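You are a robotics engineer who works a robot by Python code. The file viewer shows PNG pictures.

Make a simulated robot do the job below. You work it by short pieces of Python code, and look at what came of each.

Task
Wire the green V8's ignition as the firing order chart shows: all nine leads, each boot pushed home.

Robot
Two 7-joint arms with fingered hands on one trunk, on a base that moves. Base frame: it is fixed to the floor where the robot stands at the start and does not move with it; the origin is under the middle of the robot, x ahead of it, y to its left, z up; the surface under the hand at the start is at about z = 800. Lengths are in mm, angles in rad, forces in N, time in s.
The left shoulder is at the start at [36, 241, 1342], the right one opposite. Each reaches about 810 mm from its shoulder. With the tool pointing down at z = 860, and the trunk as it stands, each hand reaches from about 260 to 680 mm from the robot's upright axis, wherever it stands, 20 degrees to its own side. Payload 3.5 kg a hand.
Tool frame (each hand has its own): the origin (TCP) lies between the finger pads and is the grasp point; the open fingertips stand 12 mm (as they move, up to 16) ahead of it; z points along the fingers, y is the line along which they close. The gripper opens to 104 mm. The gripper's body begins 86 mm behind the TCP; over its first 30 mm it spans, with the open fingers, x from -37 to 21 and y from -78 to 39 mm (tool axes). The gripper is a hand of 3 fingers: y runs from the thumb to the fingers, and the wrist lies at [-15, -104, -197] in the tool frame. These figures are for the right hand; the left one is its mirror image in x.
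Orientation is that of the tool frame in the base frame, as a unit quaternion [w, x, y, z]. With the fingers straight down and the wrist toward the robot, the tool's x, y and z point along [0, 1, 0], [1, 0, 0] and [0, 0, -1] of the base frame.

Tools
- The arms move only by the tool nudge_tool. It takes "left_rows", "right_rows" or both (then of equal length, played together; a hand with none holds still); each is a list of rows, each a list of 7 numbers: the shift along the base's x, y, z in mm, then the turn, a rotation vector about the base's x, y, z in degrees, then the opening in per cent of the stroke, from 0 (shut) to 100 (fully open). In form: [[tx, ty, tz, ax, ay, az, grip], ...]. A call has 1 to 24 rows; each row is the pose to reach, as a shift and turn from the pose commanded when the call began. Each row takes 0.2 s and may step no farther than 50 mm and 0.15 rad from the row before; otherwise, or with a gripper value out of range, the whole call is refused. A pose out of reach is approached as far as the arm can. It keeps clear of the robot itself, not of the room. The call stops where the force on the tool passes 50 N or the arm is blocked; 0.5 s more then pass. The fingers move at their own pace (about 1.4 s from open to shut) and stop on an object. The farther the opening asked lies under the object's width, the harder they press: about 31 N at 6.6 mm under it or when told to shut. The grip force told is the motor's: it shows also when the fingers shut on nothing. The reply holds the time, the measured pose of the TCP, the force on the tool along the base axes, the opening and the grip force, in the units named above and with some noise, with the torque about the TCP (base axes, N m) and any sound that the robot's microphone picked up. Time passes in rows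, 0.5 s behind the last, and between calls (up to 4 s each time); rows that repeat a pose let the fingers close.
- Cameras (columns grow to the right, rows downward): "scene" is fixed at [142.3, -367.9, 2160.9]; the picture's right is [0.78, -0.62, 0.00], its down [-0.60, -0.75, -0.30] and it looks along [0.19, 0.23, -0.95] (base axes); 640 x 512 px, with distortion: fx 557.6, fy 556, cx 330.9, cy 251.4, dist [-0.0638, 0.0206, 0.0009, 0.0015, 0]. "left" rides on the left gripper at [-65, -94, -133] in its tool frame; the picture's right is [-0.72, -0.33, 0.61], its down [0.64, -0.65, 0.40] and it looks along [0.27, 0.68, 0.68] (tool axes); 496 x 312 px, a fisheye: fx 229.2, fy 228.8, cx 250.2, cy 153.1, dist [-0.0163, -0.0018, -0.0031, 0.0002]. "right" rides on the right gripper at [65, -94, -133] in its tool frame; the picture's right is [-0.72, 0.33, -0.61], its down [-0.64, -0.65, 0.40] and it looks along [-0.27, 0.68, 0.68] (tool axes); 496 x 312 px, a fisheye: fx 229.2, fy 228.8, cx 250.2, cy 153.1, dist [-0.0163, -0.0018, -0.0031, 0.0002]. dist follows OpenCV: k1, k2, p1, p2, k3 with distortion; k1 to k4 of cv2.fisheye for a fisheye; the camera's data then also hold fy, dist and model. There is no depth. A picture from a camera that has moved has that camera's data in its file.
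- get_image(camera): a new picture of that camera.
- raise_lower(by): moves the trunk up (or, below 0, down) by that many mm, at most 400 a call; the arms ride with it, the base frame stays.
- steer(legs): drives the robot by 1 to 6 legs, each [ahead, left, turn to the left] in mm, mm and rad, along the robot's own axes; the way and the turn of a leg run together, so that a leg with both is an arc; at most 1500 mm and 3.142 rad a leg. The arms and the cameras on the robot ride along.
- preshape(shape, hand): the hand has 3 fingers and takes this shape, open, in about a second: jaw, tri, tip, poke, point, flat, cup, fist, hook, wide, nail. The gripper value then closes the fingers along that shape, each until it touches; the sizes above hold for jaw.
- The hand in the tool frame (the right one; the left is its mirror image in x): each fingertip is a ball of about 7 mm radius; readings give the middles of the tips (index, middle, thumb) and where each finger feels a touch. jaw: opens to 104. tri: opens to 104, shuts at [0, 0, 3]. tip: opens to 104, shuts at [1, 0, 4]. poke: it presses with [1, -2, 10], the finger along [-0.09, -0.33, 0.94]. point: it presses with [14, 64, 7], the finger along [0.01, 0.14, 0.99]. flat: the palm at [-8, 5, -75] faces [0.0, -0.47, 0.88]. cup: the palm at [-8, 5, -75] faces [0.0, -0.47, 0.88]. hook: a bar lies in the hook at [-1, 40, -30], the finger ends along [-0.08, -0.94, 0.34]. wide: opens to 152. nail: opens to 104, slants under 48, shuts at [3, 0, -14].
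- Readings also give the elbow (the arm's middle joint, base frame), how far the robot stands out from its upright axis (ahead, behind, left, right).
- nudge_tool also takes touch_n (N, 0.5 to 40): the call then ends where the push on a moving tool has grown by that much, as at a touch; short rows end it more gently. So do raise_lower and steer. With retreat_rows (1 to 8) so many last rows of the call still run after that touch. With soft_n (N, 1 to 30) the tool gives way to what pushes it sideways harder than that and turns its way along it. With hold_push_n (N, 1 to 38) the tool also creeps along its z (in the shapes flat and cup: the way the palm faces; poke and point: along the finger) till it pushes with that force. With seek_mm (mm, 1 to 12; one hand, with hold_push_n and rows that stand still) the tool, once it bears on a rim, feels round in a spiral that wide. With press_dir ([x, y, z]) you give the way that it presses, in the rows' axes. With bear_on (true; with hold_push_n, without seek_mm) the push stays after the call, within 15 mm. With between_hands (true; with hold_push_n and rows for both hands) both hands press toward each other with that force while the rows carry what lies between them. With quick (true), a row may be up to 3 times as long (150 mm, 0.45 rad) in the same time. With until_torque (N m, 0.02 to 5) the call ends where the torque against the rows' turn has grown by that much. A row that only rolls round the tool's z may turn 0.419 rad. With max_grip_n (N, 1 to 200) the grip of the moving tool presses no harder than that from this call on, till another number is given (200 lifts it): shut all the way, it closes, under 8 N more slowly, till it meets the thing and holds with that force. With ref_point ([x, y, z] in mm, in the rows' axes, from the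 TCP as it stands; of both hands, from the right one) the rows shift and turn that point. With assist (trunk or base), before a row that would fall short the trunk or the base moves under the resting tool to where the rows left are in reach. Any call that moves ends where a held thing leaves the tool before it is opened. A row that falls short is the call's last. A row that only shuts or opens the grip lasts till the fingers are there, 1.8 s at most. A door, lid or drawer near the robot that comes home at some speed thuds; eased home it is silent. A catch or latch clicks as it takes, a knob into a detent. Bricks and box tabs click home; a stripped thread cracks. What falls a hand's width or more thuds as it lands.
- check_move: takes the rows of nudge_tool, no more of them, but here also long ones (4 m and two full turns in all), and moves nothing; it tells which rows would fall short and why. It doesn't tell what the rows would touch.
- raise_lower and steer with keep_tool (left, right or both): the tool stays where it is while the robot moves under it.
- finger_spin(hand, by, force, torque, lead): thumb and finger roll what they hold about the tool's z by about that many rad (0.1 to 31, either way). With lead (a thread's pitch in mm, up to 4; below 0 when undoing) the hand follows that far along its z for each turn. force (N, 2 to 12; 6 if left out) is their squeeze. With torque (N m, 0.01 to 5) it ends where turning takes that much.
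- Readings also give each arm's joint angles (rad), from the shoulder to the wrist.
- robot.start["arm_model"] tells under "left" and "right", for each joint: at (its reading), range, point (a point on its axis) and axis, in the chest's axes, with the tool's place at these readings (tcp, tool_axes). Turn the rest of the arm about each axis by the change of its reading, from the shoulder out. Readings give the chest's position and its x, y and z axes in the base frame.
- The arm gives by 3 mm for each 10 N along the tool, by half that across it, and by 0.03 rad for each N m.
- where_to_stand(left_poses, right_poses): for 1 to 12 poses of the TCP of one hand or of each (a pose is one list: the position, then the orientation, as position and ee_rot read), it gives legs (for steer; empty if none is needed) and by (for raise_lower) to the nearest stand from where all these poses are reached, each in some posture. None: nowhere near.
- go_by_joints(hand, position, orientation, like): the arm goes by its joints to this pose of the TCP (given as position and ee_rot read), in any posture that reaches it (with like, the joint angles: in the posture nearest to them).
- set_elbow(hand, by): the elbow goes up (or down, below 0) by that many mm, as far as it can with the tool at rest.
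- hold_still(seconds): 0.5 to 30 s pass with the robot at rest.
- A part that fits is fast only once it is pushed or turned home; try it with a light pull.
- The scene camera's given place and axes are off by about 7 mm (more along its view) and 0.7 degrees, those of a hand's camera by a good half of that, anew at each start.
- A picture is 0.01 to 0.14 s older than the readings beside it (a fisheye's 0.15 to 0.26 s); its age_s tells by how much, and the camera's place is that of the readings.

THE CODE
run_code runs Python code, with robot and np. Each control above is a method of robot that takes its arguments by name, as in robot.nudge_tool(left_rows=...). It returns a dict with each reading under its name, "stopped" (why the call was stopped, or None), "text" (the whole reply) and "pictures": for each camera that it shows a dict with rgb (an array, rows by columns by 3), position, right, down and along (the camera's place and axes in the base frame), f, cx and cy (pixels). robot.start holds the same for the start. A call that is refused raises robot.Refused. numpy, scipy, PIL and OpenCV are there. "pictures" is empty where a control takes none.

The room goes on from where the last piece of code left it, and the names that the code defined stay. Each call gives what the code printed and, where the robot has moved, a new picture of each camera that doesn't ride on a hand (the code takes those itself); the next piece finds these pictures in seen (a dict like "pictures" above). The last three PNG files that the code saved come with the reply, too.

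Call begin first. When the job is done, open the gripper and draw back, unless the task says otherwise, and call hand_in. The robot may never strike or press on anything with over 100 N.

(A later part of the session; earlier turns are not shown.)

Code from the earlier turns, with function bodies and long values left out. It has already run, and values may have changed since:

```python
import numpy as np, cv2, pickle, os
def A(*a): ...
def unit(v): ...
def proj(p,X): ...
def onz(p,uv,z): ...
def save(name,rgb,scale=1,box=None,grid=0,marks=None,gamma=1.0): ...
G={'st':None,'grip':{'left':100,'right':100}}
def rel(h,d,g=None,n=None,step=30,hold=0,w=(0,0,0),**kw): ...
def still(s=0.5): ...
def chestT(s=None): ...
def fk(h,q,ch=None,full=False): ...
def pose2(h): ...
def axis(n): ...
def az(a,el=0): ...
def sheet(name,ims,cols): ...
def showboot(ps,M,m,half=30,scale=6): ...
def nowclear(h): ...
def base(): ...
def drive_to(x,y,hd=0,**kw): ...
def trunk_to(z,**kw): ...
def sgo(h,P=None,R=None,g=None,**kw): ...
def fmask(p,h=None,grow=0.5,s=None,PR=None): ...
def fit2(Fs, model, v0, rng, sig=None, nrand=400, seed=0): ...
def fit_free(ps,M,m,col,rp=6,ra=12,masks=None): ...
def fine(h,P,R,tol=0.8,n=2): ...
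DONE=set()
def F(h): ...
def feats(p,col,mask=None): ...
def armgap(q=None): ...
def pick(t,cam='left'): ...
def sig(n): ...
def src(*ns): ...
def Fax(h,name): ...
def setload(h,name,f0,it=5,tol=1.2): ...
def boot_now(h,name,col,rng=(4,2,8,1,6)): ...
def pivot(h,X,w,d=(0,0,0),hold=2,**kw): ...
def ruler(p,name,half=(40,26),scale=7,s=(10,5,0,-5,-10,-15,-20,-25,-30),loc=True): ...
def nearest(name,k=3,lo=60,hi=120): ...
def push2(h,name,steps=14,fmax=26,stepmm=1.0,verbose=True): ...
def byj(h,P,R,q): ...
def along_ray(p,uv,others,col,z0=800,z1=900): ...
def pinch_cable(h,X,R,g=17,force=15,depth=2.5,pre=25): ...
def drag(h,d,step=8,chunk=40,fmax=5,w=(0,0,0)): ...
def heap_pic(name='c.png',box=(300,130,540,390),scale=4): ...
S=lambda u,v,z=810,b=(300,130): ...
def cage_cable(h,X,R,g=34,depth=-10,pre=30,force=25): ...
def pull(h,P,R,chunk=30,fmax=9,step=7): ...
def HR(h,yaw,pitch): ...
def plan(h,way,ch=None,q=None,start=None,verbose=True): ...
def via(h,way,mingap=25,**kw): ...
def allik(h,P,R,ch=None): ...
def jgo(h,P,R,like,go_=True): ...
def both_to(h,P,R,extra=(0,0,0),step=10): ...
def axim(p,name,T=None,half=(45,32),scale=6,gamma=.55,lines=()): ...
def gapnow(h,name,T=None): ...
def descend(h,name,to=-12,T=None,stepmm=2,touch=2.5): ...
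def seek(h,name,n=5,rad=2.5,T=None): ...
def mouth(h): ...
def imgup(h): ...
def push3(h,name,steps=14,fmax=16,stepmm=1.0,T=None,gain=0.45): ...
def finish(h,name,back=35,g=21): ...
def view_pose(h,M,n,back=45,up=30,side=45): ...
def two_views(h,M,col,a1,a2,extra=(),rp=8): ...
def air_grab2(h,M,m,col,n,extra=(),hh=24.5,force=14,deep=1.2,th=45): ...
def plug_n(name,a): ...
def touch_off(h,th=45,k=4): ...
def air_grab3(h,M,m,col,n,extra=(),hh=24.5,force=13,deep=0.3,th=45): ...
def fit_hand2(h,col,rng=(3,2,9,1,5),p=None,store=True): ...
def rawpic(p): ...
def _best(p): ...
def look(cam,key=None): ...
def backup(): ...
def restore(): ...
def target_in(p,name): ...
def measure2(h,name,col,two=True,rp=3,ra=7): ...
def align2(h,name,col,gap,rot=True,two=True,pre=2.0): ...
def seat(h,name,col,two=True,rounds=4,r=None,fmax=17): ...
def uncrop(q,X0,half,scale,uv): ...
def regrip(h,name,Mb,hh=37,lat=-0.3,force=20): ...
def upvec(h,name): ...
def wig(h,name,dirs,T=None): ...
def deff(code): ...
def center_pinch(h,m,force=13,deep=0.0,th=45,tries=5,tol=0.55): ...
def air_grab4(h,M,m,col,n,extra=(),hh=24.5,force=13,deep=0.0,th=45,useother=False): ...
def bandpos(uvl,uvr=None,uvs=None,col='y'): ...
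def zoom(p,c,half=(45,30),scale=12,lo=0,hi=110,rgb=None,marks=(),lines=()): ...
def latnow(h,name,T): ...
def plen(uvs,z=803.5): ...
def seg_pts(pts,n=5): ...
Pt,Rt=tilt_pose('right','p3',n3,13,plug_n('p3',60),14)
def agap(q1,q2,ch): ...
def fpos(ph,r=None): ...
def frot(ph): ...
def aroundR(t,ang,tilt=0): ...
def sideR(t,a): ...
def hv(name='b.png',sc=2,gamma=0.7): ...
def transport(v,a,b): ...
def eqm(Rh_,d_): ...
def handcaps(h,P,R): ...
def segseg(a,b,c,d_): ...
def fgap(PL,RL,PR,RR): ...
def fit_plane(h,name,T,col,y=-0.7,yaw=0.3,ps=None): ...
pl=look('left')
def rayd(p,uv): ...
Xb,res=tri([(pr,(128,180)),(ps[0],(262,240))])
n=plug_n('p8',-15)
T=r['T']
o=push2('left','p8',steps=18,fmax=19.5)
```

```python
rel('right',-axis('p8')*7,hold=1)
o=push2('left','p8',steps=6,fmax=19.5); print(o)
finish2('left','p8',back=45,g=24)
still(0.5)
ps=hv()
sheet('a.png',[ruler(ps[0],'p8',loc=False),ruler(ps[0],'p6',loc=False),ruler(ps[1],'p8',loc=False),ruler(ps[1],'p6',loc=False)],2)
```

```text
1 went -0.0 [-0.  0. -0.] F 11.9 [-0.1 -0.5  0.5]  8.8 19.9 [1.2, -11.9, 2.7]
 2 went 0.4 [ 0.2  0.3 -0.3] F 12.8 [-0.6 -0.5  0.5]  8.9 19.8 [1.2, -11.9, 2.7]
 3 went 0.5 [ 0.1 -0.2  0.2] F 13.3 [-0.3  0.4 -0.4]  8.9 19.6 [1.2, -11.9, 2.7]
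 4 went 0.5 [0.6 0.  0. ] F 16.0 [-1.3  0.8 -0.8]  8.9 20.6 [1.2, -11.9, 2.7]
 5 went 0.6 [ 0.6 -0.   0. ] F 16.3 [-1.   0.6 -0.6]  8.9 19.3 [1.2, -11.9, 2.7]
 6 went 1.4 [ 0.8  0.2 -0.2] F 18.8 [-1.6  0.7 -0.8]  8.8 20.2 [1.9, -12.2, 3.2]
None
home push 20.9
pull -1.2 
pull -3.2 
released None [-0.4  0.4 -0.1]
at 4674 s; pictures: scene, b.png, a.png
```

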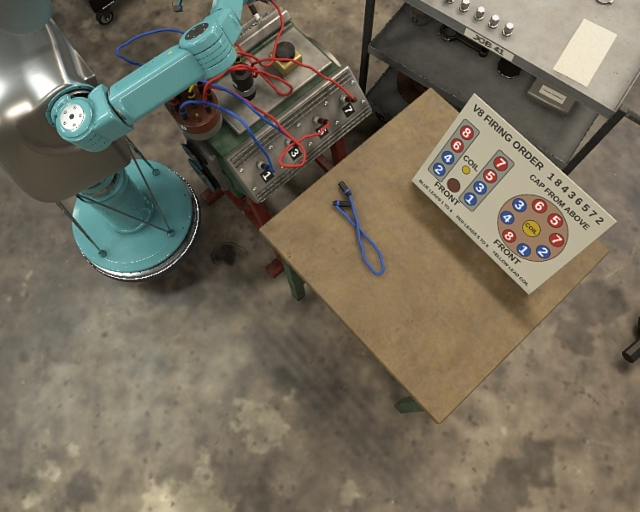

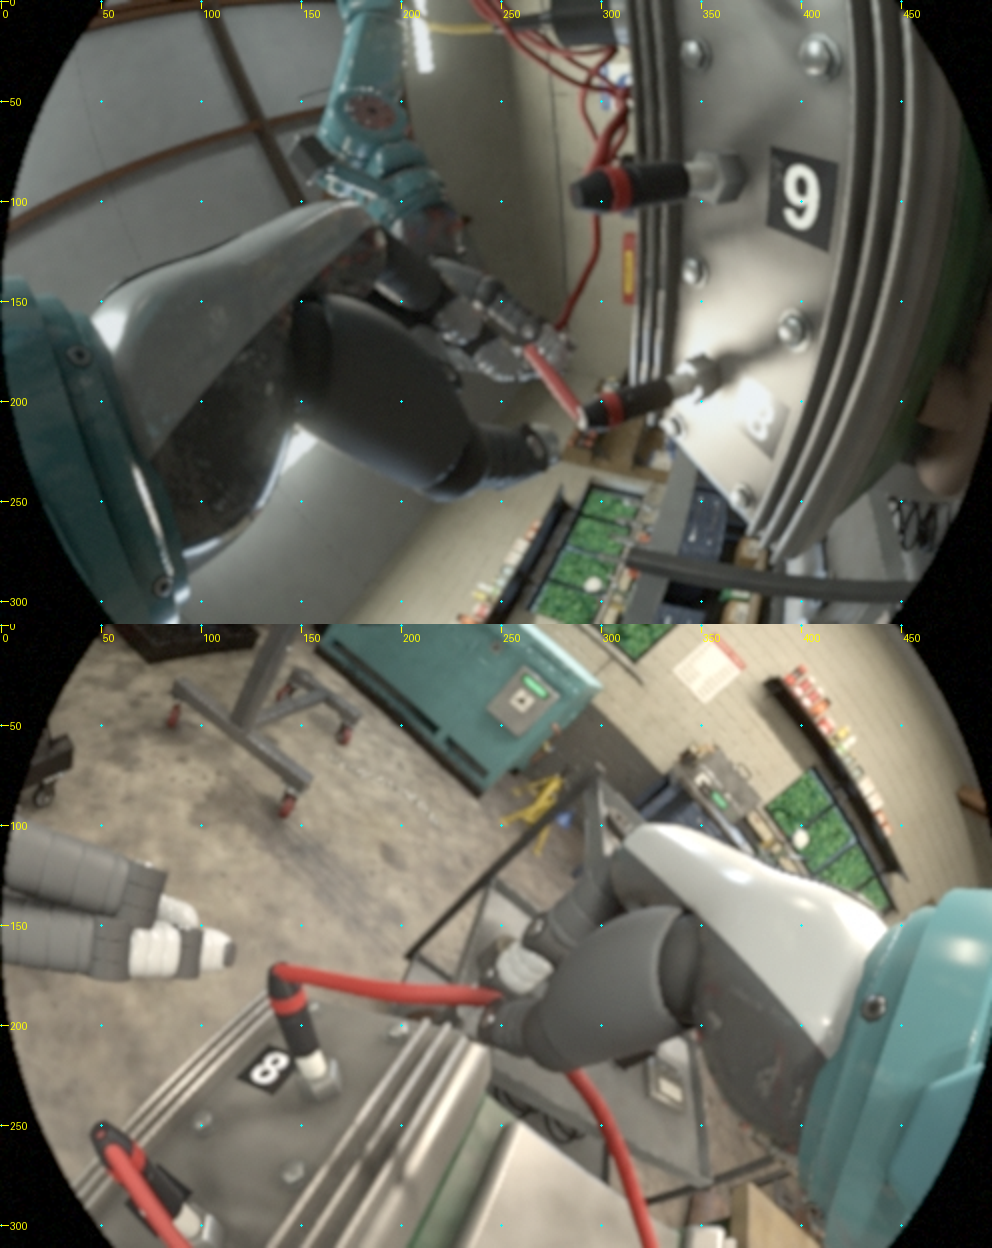

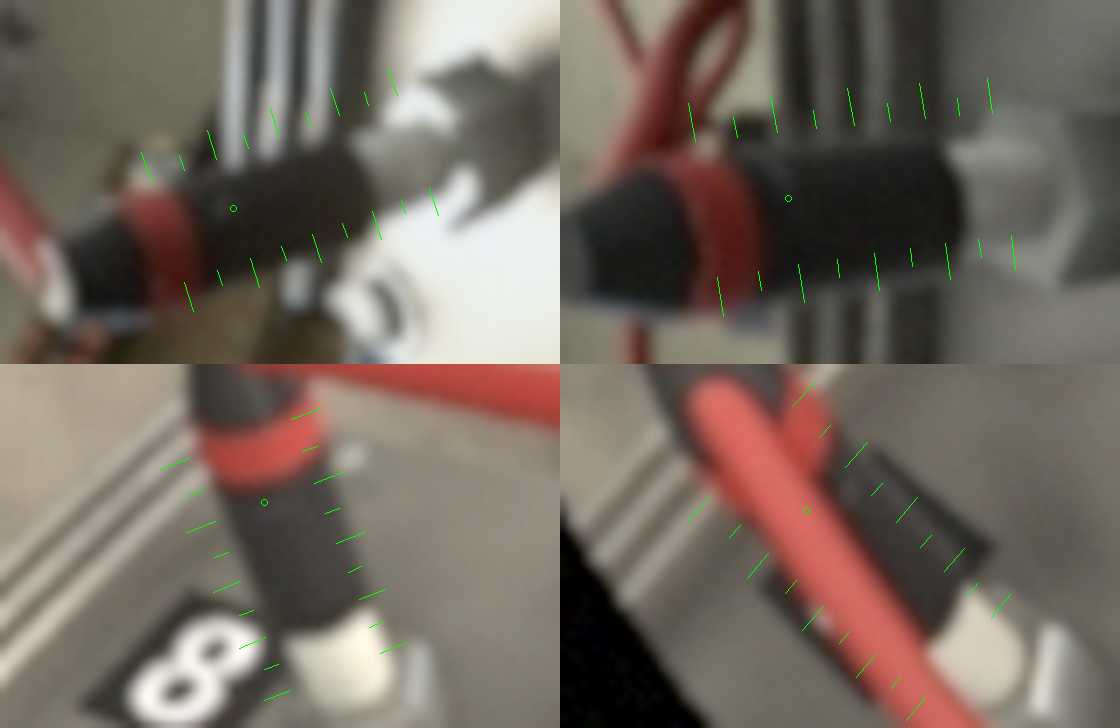

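```python
rel('left',(-40,50,25),step=20)
rel('right',(0,0,0),g=45,hold=5,max_grip_n=200)
print(F('right'))
for i in range(3):
    rel('right',(-3,0,15),step=8,hold=1,touch_n=4); print(F('right'))
ps=hv()
print(DONE)
```

```text
[-0.02 -0.16 -0.01]
[-0.6  0.  -1. ]
[-0.6  0.  -0.2]
[-1.1  0.5  0.2]
{'p7', 'c5', 'c6', 'p4', 'p8', 'c4', 'p1', 'c8', 'c0', 'p5', 'c3', 'p3', 'c1', 'p6', 'c7', 'coil'}
at 4682 s; pictures: scene, b.png
```

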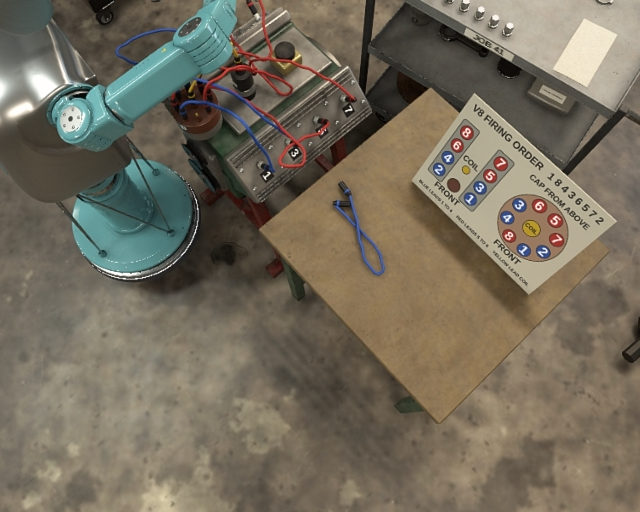

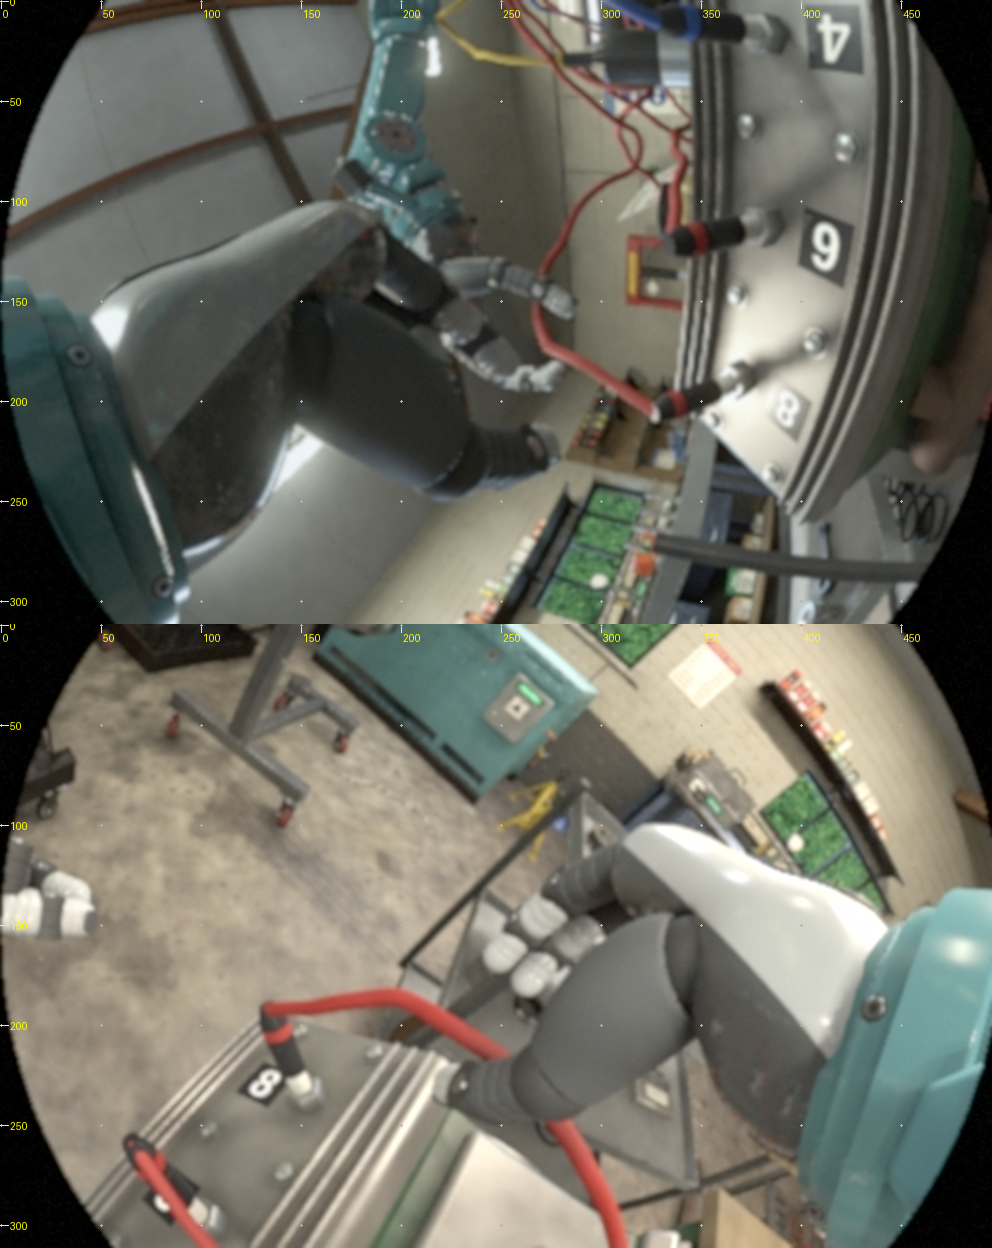

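```python
Pr,Rr=pose2('right')
rel('right',-Rr[:,1]*24,g=60,step=8,hold=1,touch_n=4); print(F('right'))
for i in range(3):
    rel('right',(-6,0,18),step=9,hold=1,touch_n=4); print(F('right'))
ps=hv()
```

```text
[-0.6  0.1 -0.3]
[-0.1  0.1  0.1]
[-0.6 -0.1 -0.3]
[-0.3  0.4  0.7]
at 4687 s; pictures: scene, b.png
```

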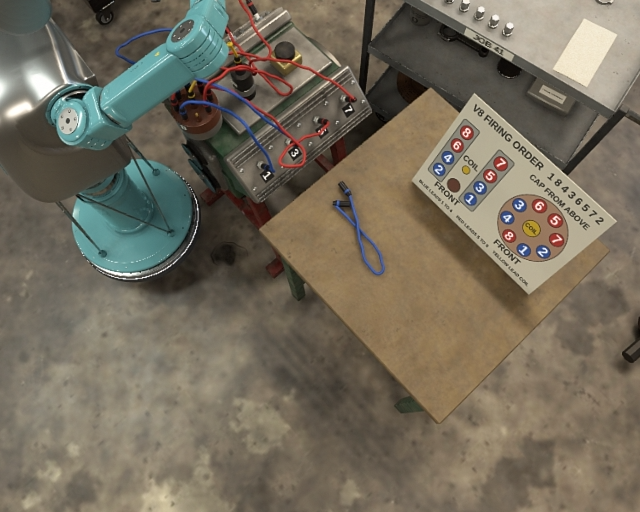

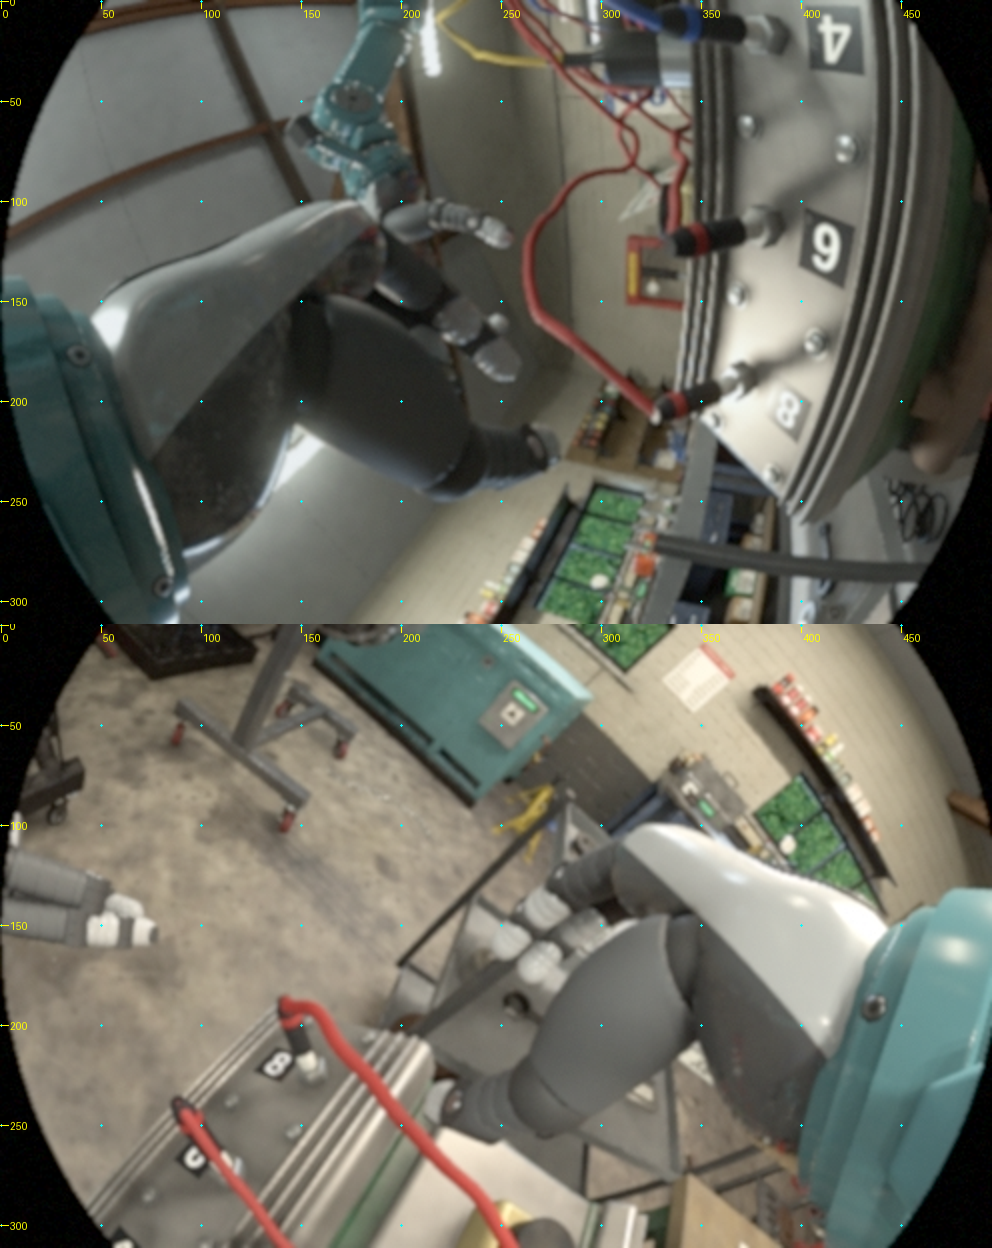

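```python
rel('right',(-20,0,60),step=20)
print(pose2('left')[0],look('left')['position'])
rel('left',(-110,20,0),step=22,touch_n=5)
still(0.6)
p=look('left'); print(p['position'])
save('b.png',p['rgb'],2,gamma=.7,grid=50)
sheet('a.png',[ruler(p,'p4',loc=False),ruler(p,'p6',loc=False)],2)
print(G['st']['left_joint angles'])
```

```text
[595.8  762.94 908.63] [480.14 871.01 839.77]
[372.   890.62 839.92]
[0.609, 1.101, -1.033, 1.993, 0.442, 0.513, -0.284]
at 4694 s; pictures: scene, b.png, a.png
```

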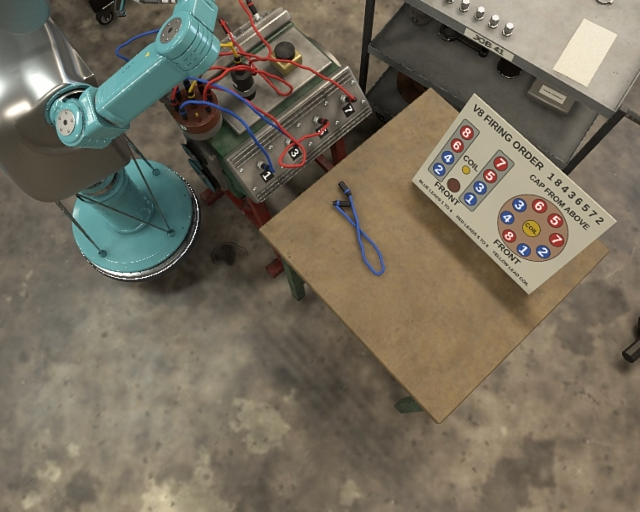

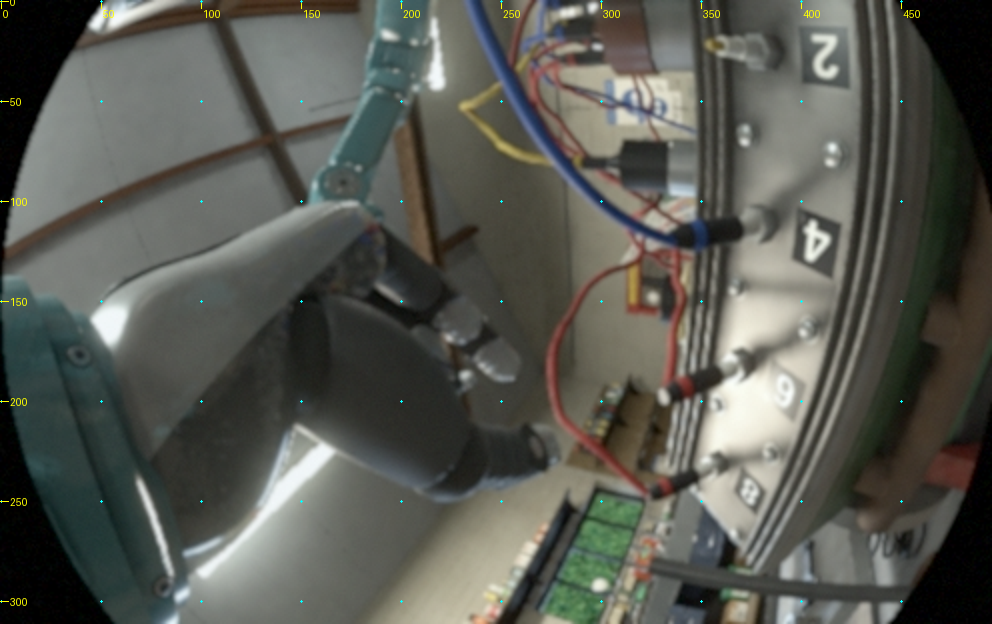

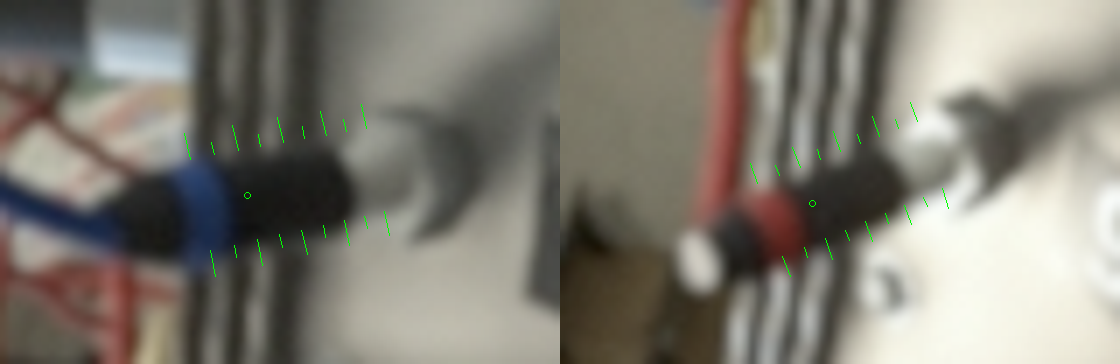

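```python
rel('left',(30,30,110),step=25,touch_n=None) if False else rel('left',(30,30,110),step=25)
trunk_to(1290)
print(G['st']['chest position'],pose2('left')[0],pose2('right')[0],G['st']['left_joint angles'],G['st']['right_joint angles'])
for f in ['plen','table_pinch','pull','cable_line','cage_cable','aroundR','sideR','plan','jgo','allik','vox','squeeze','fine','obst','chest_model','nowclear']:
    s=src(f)
ps=hv()
```

```text
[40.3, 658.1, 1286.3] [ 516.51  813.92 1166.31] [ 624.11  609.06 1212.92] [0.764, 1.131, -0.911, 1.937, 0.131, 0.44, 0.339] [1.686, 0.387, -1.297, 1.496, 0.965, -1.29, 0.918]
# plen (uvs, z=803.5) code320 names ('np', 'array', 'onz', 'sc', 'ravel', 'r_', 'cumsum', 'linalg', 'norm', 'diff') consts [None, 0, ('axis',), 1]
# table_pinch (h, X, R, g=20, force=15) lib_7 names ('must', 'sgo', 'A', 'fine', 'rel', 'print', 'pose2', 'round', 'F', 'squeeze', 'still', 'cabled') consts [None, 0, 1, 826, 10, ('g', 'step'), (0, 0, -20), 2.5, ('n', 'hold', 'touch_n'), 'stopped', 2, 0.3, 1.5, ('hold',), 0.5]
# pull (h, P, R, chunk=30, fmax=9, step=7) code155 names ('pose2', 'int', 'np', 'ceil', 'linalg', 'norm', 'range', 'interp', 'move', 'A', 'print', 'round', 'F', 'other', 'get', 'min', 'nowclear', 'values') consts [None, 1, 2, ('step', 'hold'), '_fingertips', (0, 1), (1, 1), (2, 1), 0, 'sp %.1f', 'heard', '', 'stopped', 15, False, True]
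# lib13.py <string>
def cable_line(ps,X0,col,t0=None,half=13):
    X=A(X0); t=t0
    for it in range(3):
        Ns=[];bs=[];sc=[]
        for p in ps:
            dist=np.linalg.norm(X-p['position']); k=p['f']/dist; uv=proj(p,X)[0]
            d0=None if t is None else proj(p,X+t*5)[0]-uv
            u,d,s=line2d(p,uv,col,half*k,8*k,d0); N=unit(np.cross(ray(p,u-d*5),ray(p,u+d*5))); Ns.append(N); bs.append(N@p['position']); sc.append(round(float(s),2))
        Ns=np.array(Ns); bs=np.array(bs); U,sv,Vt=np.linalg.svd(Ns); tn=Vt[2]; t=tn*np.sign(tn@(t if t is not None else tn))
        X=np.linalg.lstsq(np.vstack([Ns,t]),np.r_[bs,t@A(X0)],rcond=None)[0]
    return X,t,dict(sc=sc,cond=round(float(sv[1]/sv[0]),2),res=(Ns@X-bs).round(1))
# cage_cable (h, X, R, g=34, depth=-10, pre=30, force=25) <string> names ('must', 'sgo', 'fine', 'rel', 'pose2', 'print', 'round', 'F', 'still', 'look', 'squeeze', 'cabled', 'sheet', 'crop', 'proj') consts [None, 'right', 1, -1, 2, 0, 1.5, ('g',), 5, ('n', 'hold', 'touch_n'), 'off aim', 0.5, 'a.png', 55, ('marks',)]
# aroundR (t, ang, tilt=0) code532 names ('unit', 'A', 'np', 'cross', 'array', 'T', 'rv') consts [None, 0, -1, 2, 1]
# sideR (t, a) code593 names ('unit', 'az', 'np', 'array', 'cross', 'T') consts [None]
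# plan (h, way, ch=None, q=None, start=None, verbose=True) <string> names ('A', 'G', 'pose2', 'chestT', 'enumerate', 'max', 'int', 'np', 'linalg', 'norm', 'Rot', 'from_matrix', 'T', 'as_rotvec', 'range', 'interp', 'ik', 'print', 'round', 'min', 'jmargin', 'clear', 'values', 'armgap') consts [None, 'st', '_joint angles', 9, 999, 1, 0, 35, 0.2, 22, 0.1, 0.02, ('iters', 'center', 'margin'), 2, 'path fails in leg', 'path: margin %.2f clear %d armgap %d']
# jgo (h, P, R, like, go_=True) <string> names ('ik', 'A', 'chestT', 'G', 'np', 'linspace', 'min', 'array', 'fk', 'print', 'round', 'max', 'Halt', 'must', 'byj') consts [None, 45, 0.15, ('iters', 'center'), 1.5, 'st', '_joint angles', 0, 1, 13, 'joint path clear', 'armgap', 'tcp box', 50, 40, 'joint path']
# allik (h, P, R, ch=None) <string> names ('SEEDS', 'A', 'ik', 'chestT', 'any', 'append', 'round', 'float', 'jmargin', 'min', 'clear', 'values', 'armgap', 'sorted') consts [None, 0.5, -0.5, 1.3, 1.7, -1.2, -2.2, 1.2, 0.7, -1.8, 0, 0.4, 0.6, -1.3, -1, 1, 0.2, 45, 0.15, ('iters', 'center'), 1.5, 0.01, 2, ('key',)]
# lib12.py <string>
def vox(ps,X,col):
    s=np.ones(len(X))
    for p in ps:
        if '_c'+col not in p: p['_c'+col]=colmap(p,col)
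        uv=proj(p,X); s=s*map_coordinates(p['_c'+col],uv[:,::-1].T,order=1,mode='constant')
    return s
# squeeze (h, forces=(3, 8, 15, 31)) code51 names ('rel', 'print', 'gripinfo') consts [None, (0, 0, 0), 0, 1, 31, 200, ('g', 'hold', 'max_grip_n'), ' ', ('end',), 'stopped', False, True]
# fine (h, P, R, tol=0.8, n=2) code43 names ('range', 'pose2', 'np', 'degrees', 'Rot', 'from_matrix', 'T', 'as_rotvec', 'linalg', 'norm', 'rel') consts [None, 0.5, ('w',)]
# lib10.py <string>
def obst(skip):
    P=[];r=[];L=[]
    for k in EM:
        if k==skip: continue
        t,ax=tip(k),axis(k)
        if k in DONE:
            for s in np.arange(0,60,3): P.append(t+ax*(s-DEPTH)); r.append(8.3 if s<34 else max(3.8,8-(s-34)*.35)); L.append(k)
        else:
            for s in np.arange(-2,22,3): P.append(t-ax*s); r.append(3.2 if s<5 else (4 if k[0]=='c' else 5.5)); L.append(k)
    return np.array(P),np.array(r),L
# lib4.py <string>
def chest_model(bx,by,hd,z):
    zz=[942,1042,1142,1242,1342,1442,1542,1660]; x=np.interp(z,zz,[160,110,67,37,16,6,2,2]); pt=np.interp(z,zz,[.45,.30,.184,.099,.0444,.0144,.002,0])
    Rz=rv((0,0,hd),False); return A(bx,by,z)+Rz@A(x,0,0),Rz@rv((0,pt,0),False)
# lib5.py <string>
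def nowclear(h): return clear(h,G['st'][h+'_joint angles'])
at 4697 s; pictures: scene, b.png
```

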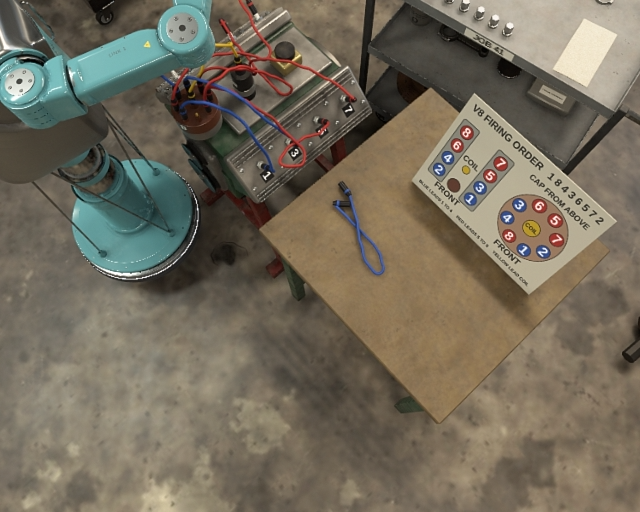

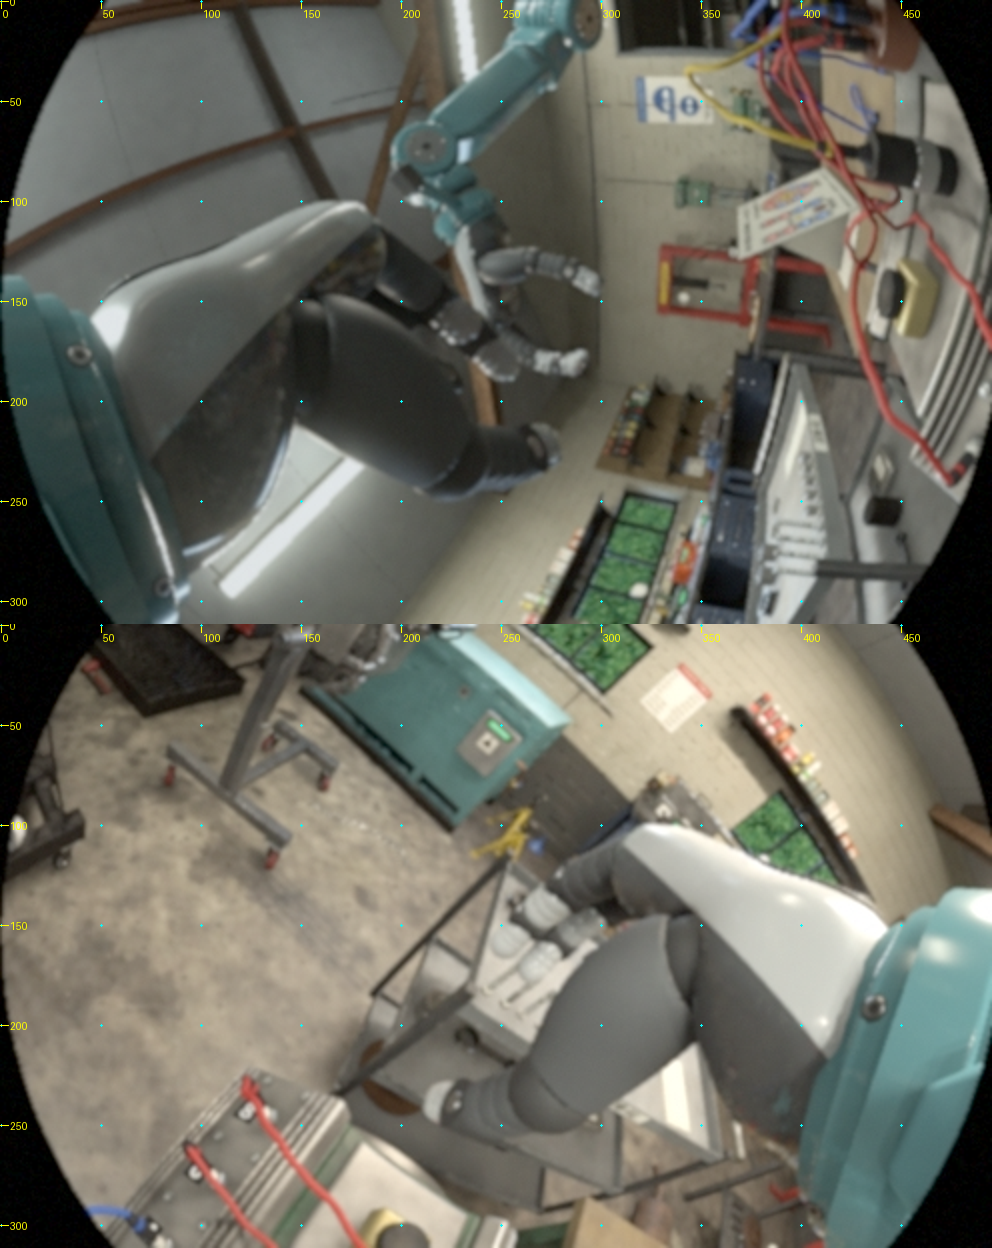

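```python
b=base()
via('right',[(A(540,b[1]-170,1230),HR('right',10,35))])
via('left',[(A(520,b[1]+200,1230),HR('left',-10,35))])
print(G['st']['left_joint angles'],G['st']['right_joint angles'])
sc=look('scene')
save('a.png',sc['rgb'],8,box=(315,170,405,285),grid=10,gamma=.8)
for nm,uv in dict(sb=(344,188),ab=(342,204),fold=(377,273),cross=(358,230)).items(): print(nm,onz(sc,uv,805).round())
```

```text
right path: margin 0.22 clear 285 armgap 207 [ 1.6  1.  -1.3  2.3  0.5 -1.2  1.2]
  off right 4.4 mm 0.4 deg
  off right 4.4 mm 0.3 deg
left path: margin 0.11 clear 352 armgap 239 [ 0.9  0.8 -0.5  2.4  0.5 -1.4  0.8]
[0.906, 0.813, -0.489, 2.37, 0.524, -1.433, 0.78] [1.51, 0.97, -1.234, 2.292, 0.518, -1.244, 1.21]
sb [530.  70. 805.]
ab [497.  37. 805.]
fold [ 449. -163.  805.]
cross [484. -44. 805.]
at 4704 s; pictures: scene, a.png
```

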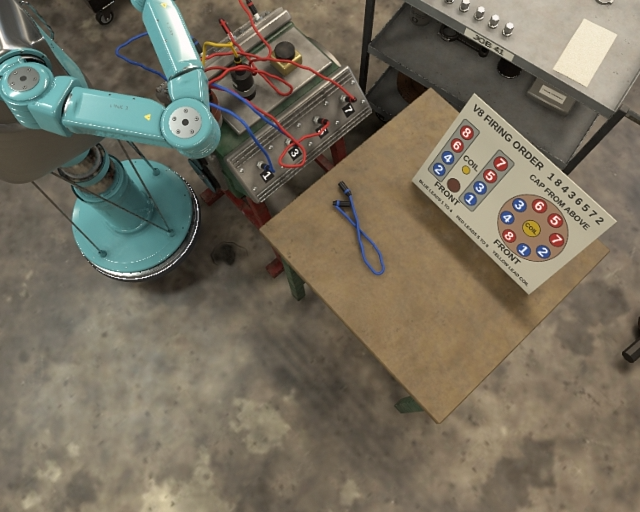

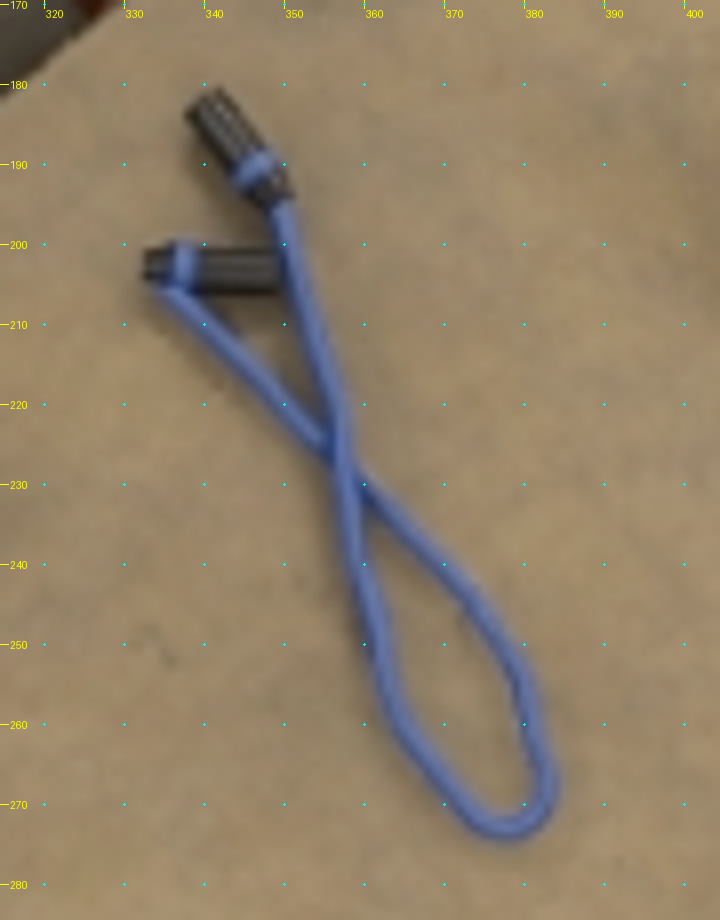

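```python
for h in ('left','right'): print(h,fk(h,A(G['st'][h+'_joint angles']),chestT(),True)[2].round()[[1,3,5]].tolist(),nowclear(h))
P_,L_=plen([(334,204),(345,215),(357,228),(373,245),(379,255),(383,268),(378,273),(372,270),(364,259),(359,240),(357,222),(350,196)])[:2]
print(np.round(P_),np.round(L_))
```

```text
left [[60.0, 899.0, 1287.0], [238.0, 1109.0, 1160.0], [328.0, 909.0, 1334.0]] {'upper': 505, 'fore': 492, 'wrist': 475, 'cam': 443, 'palm': 479}
right [[59.0, 418.0, 1287.0], [251.0, 184.0, 1271.0], [347.0, 440.0, 1334.0]] {'upper': 304, 'fore': 292, 'wrist': 291, 'cam': 296, 'palm': 297}
[[ 481.   51.  804.]
 [ 484.    9.  804.]
 [ 486.  -38.  804.]
 [ 489.  -99.  804.]
 [ 484. -129.  804.]
 [ 470. -162.  804.]
 [ 451. -164.  804.]
 [ 445. -149.  804.]
 [ 447. -114.  804.]
 [ 469.  -67.  804.]
 [ 496.  -25.  804.]
 [ 528.   42.  804.]] [  0.  42.  89. 150. 181. 217. 235. 252. 287. 339. 388. 463.]
at 4704 s; pictures: none, as the robot has not moved
```

```python
drive_to(20,-330,0)
print(base())
via('right',[(A(440,-520,1200),HR('right',10,35))])
Xb=A(497,38,807); Rt=HR('left',45,0)
via('left',[(A(500,-60,1100),HR('left',20,15)),(Xb+A(0,0,100),Rt)],g=26)
still(0.6)
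pl=look('left'); sc=look('scene')
save('a.png',pl['rgb'],2,gamma=.8,grid=50,marks=[proj(pl,Xb)[0]])
print(G['st']['left_joint angles'])
```

```text
[  13.   -293.9    -0.01]
right path fails in leg 0 [ 473. -502. 1211.] [ 1.4   1.2  -1.15  2.49  0.57 -1.19  1.21]
Traceback (most recent call last):
  File "code672", line 3, in <module>
    via('right',[(A(440,-520,1200),HR('right',10,35))])
    ~~~^^^^^^^^^^^^^^^^^^^^^^^^^^^^^^^^^^^^^^^^^^^^^^^^
Halt: no path
at 4709 s; pictures: scene
```

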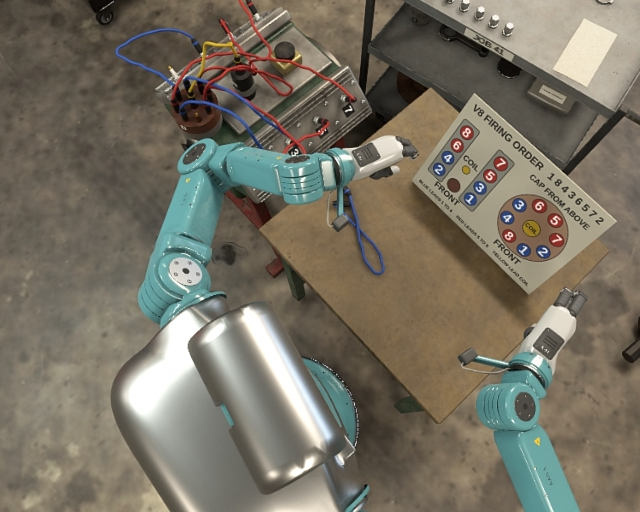

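```python
drive_to(22,-360,0)
print(base())
Xb=A(497,38,807); Rt=HR('left',45,0)
via('left',[(A(510,-60,1100),HR('left',20,15)),(Xb+A(0,0,100),Rt)])
rel('left',(0,0,0),g=26,hold=2)
still(0.6)
pl=look('left'); sc=look('scene')
save('a.png',pl['rgb'],2,gamma=.8,grid=50,marks=[proj(pl,Xb)[0]])
print(G['st']['left_joint angles'],nowclear('left'))
```

```text
[  24.1  -359.     -0.01]
left path: margin 0.13 clear 160 armgap 244 [ 0.7  1.  -0.9  1.8  0.4 -1.4  1.6]
[0.38, 0.848, -0.501, 1.84, 0.264, -1.503, 1.321] {'upper': 298, 'fore': 253, 'wrist': 197, 'cam': 216, 'palm': 157}
at 4720 s; pictures: scene, a.png
```

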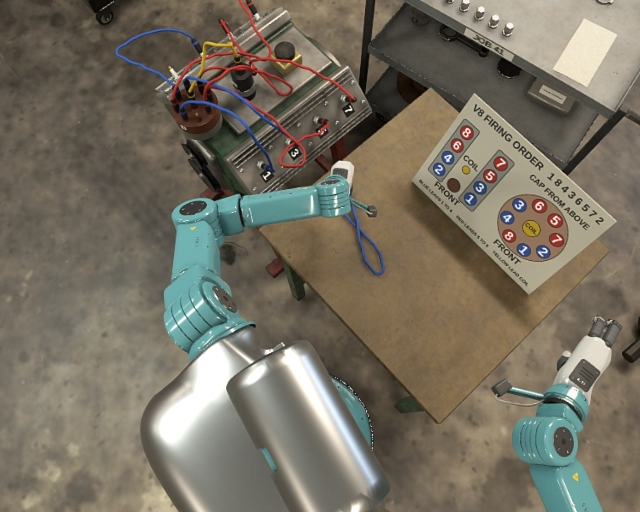

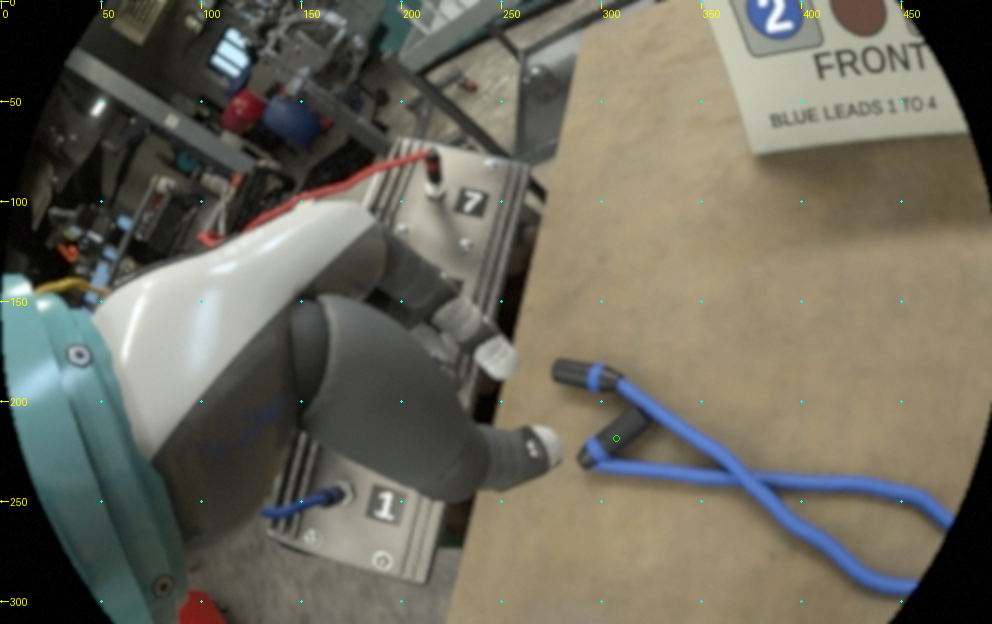

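```python
pl1=pl
sgo('left',A(510,20,860),HR('left',50,0),step=12)
still(0.6); pl2=look('left')
M0=A(514,24,807); m0=unit(A(33,-27,0))
M,m,s=fit_free([pl1,pl2],M0,m0,'b',rp=6,ra=10); print(M,m,s,M-m*45)
sheet('b.png',showboot([pl1,pl2],M,m,45,6),2)
save('a.png',pl2['rgb'],2,gamma=.8,grid=50)
```

```text
[511.9   22.45 812.34] [ 0.74 -0.67  0.01] 22.871707412100186 [478.58  52.7  811.82]
at 4722 s; pictures: scene, b.png, a.png
```

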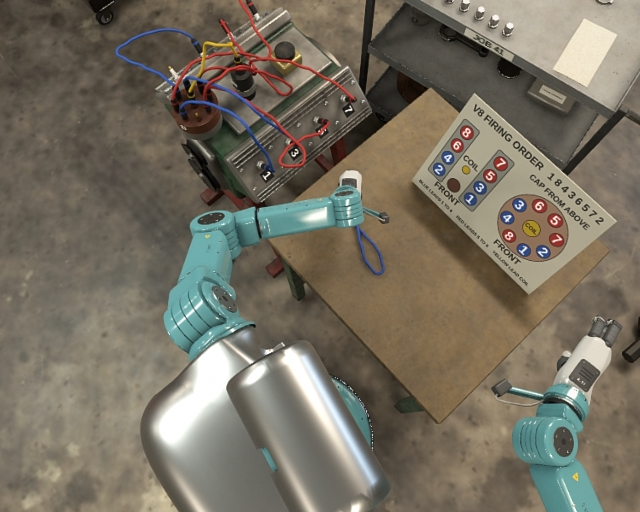

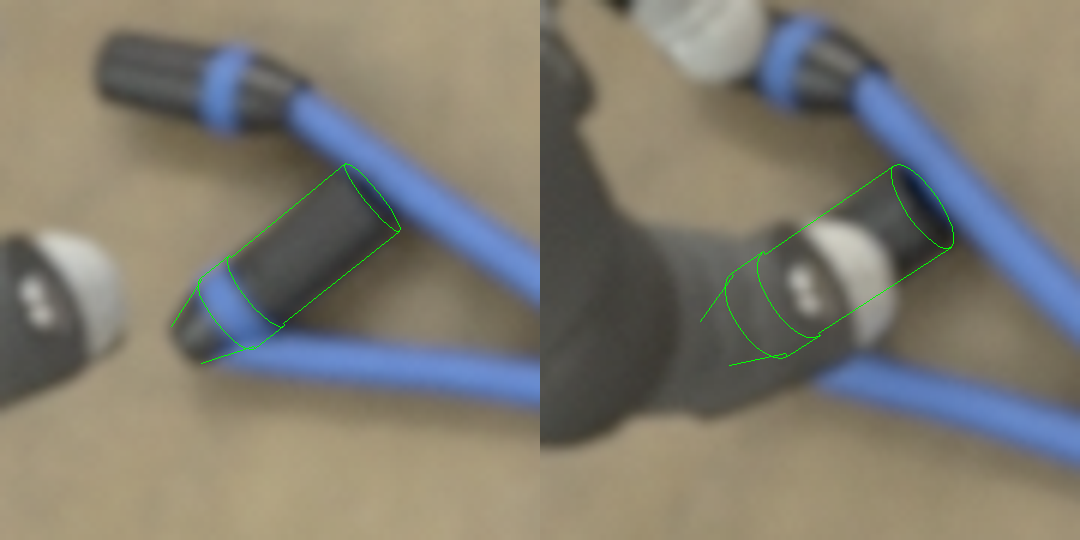

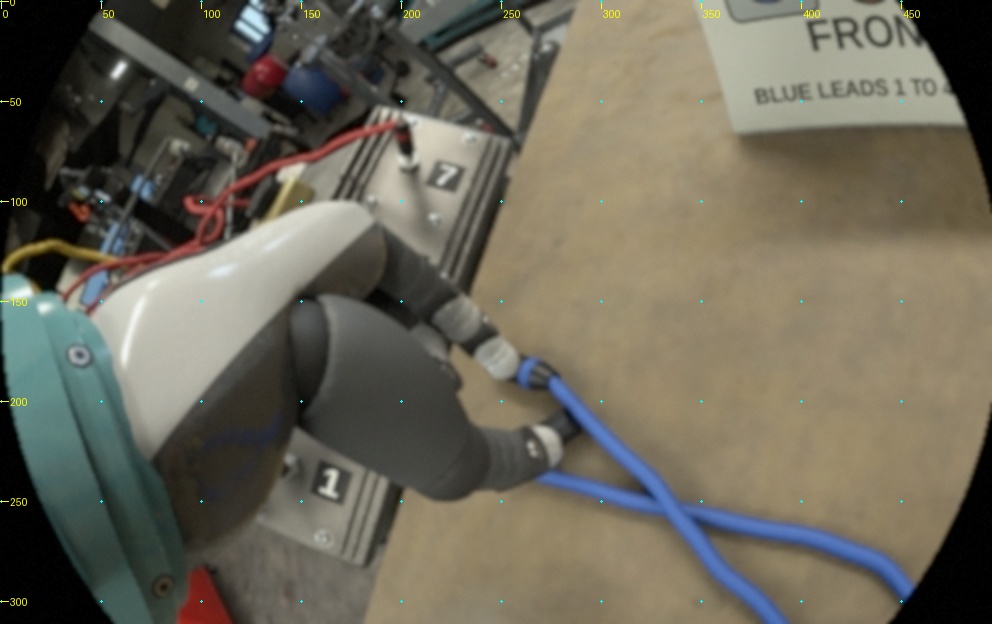

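```python
sgo('left',A(490,0,870),HR('left',48,0),step=12); still(0.6); pl3=look('left')
def fit_table(ps,M0,a0,col,z=807.3):
    Fs=[feats(p,col,fmask(p)) for p in ps]
    def model(v): return A(v[0],v[1],z),az(v[2])
    v,s=fit2(Fs,model,A(M0[0],M0[1],a0),(5,5,8))
    return (*model(v),v,s)
for P_ in ([pl1],[pl2],[pl3],[pl1,pl2,pl3]):
    M,m,v,s=fit_table(P_,(513,24.5),-42,'b'); print(v.round(1),round(s))
sheet('b.png',showboot([pl1,pl2,pl3],M,m,40,5),3)
print([ (uv,onz(pl3,uv,803).round(1)) for uv in [(280,215)]])
save('a.png',pl3['rgb'],4,box=(220,150,400,290),gamma=.8,grid=10)
```

```text
[512.4  25.1 -41.9] 26
[512.9  25.3 -37.8] 20
[512.6  26.  -41.3] 29
[512.5  25.5 -41.6] 24
[((280, 215), array([485.9,  20. , 803. ]))]
at 4723 s; pictures: scene, b.png, a.png
```

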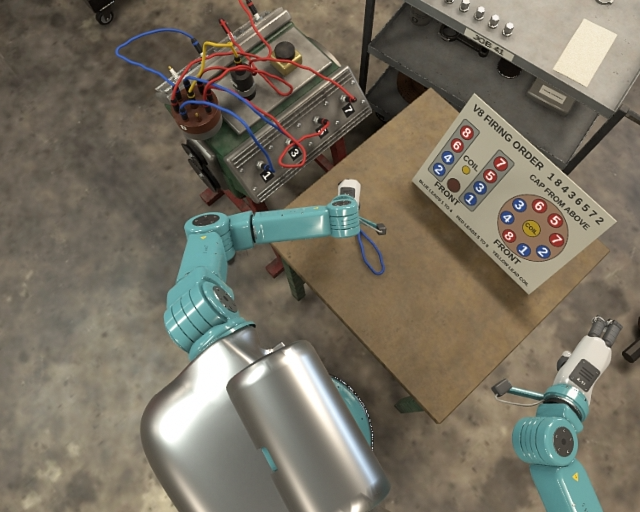

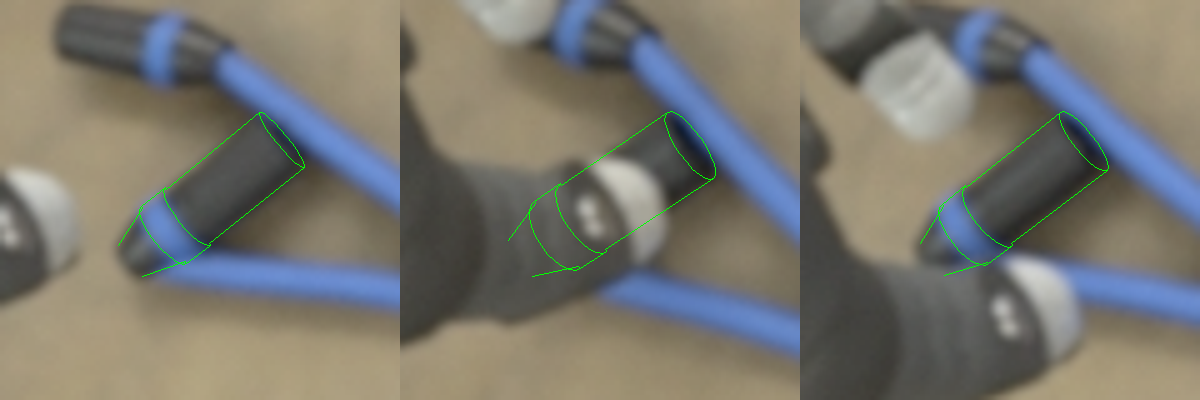

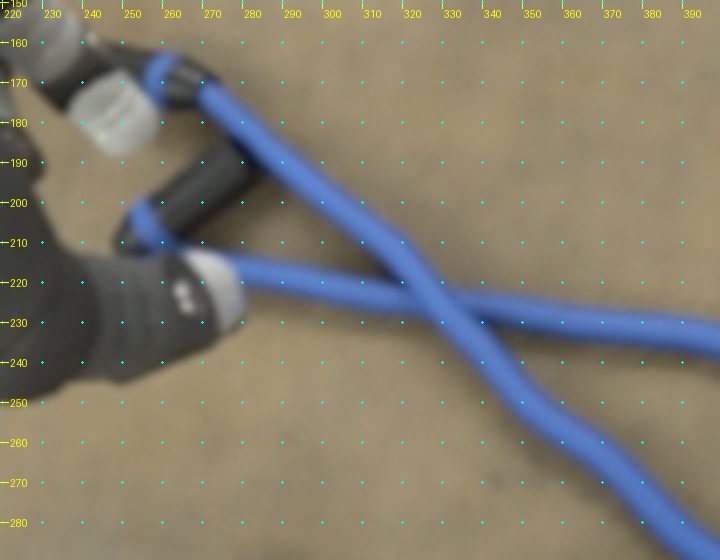

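```python
Rt=HR('left',48.5,0)
X=A(512.6,25.5,807)-az(-41.5)*12+Rt[:,1]*0.8
rel('left',(0,0,0),g=21,hold=2)
sgo('left',A(X[0],X[1],832),Rt,step=10); fine('left',A(X[0],X[1],832),Rt)
still(0.5); p=look('left'); 
ft=A(G['st']['left_fingertips']); print(ft)
Pq=A(X[0],X[1],811)
mk=[(*proj(p,Pq+Rt@f)[0],'') for f in (ft[0],ft[2])]
save('a.png',p['rgb'],6,box=(220,150,340,250),gamma=.8,grid=10,marks=mk)
```

```text
[[  0.2  17.9   3.8]
 [  9.1  -4.1 -46.8]
 [ -0.8 -19.3   3. ]]
at 4727 s; pictures: scene, a.png
```

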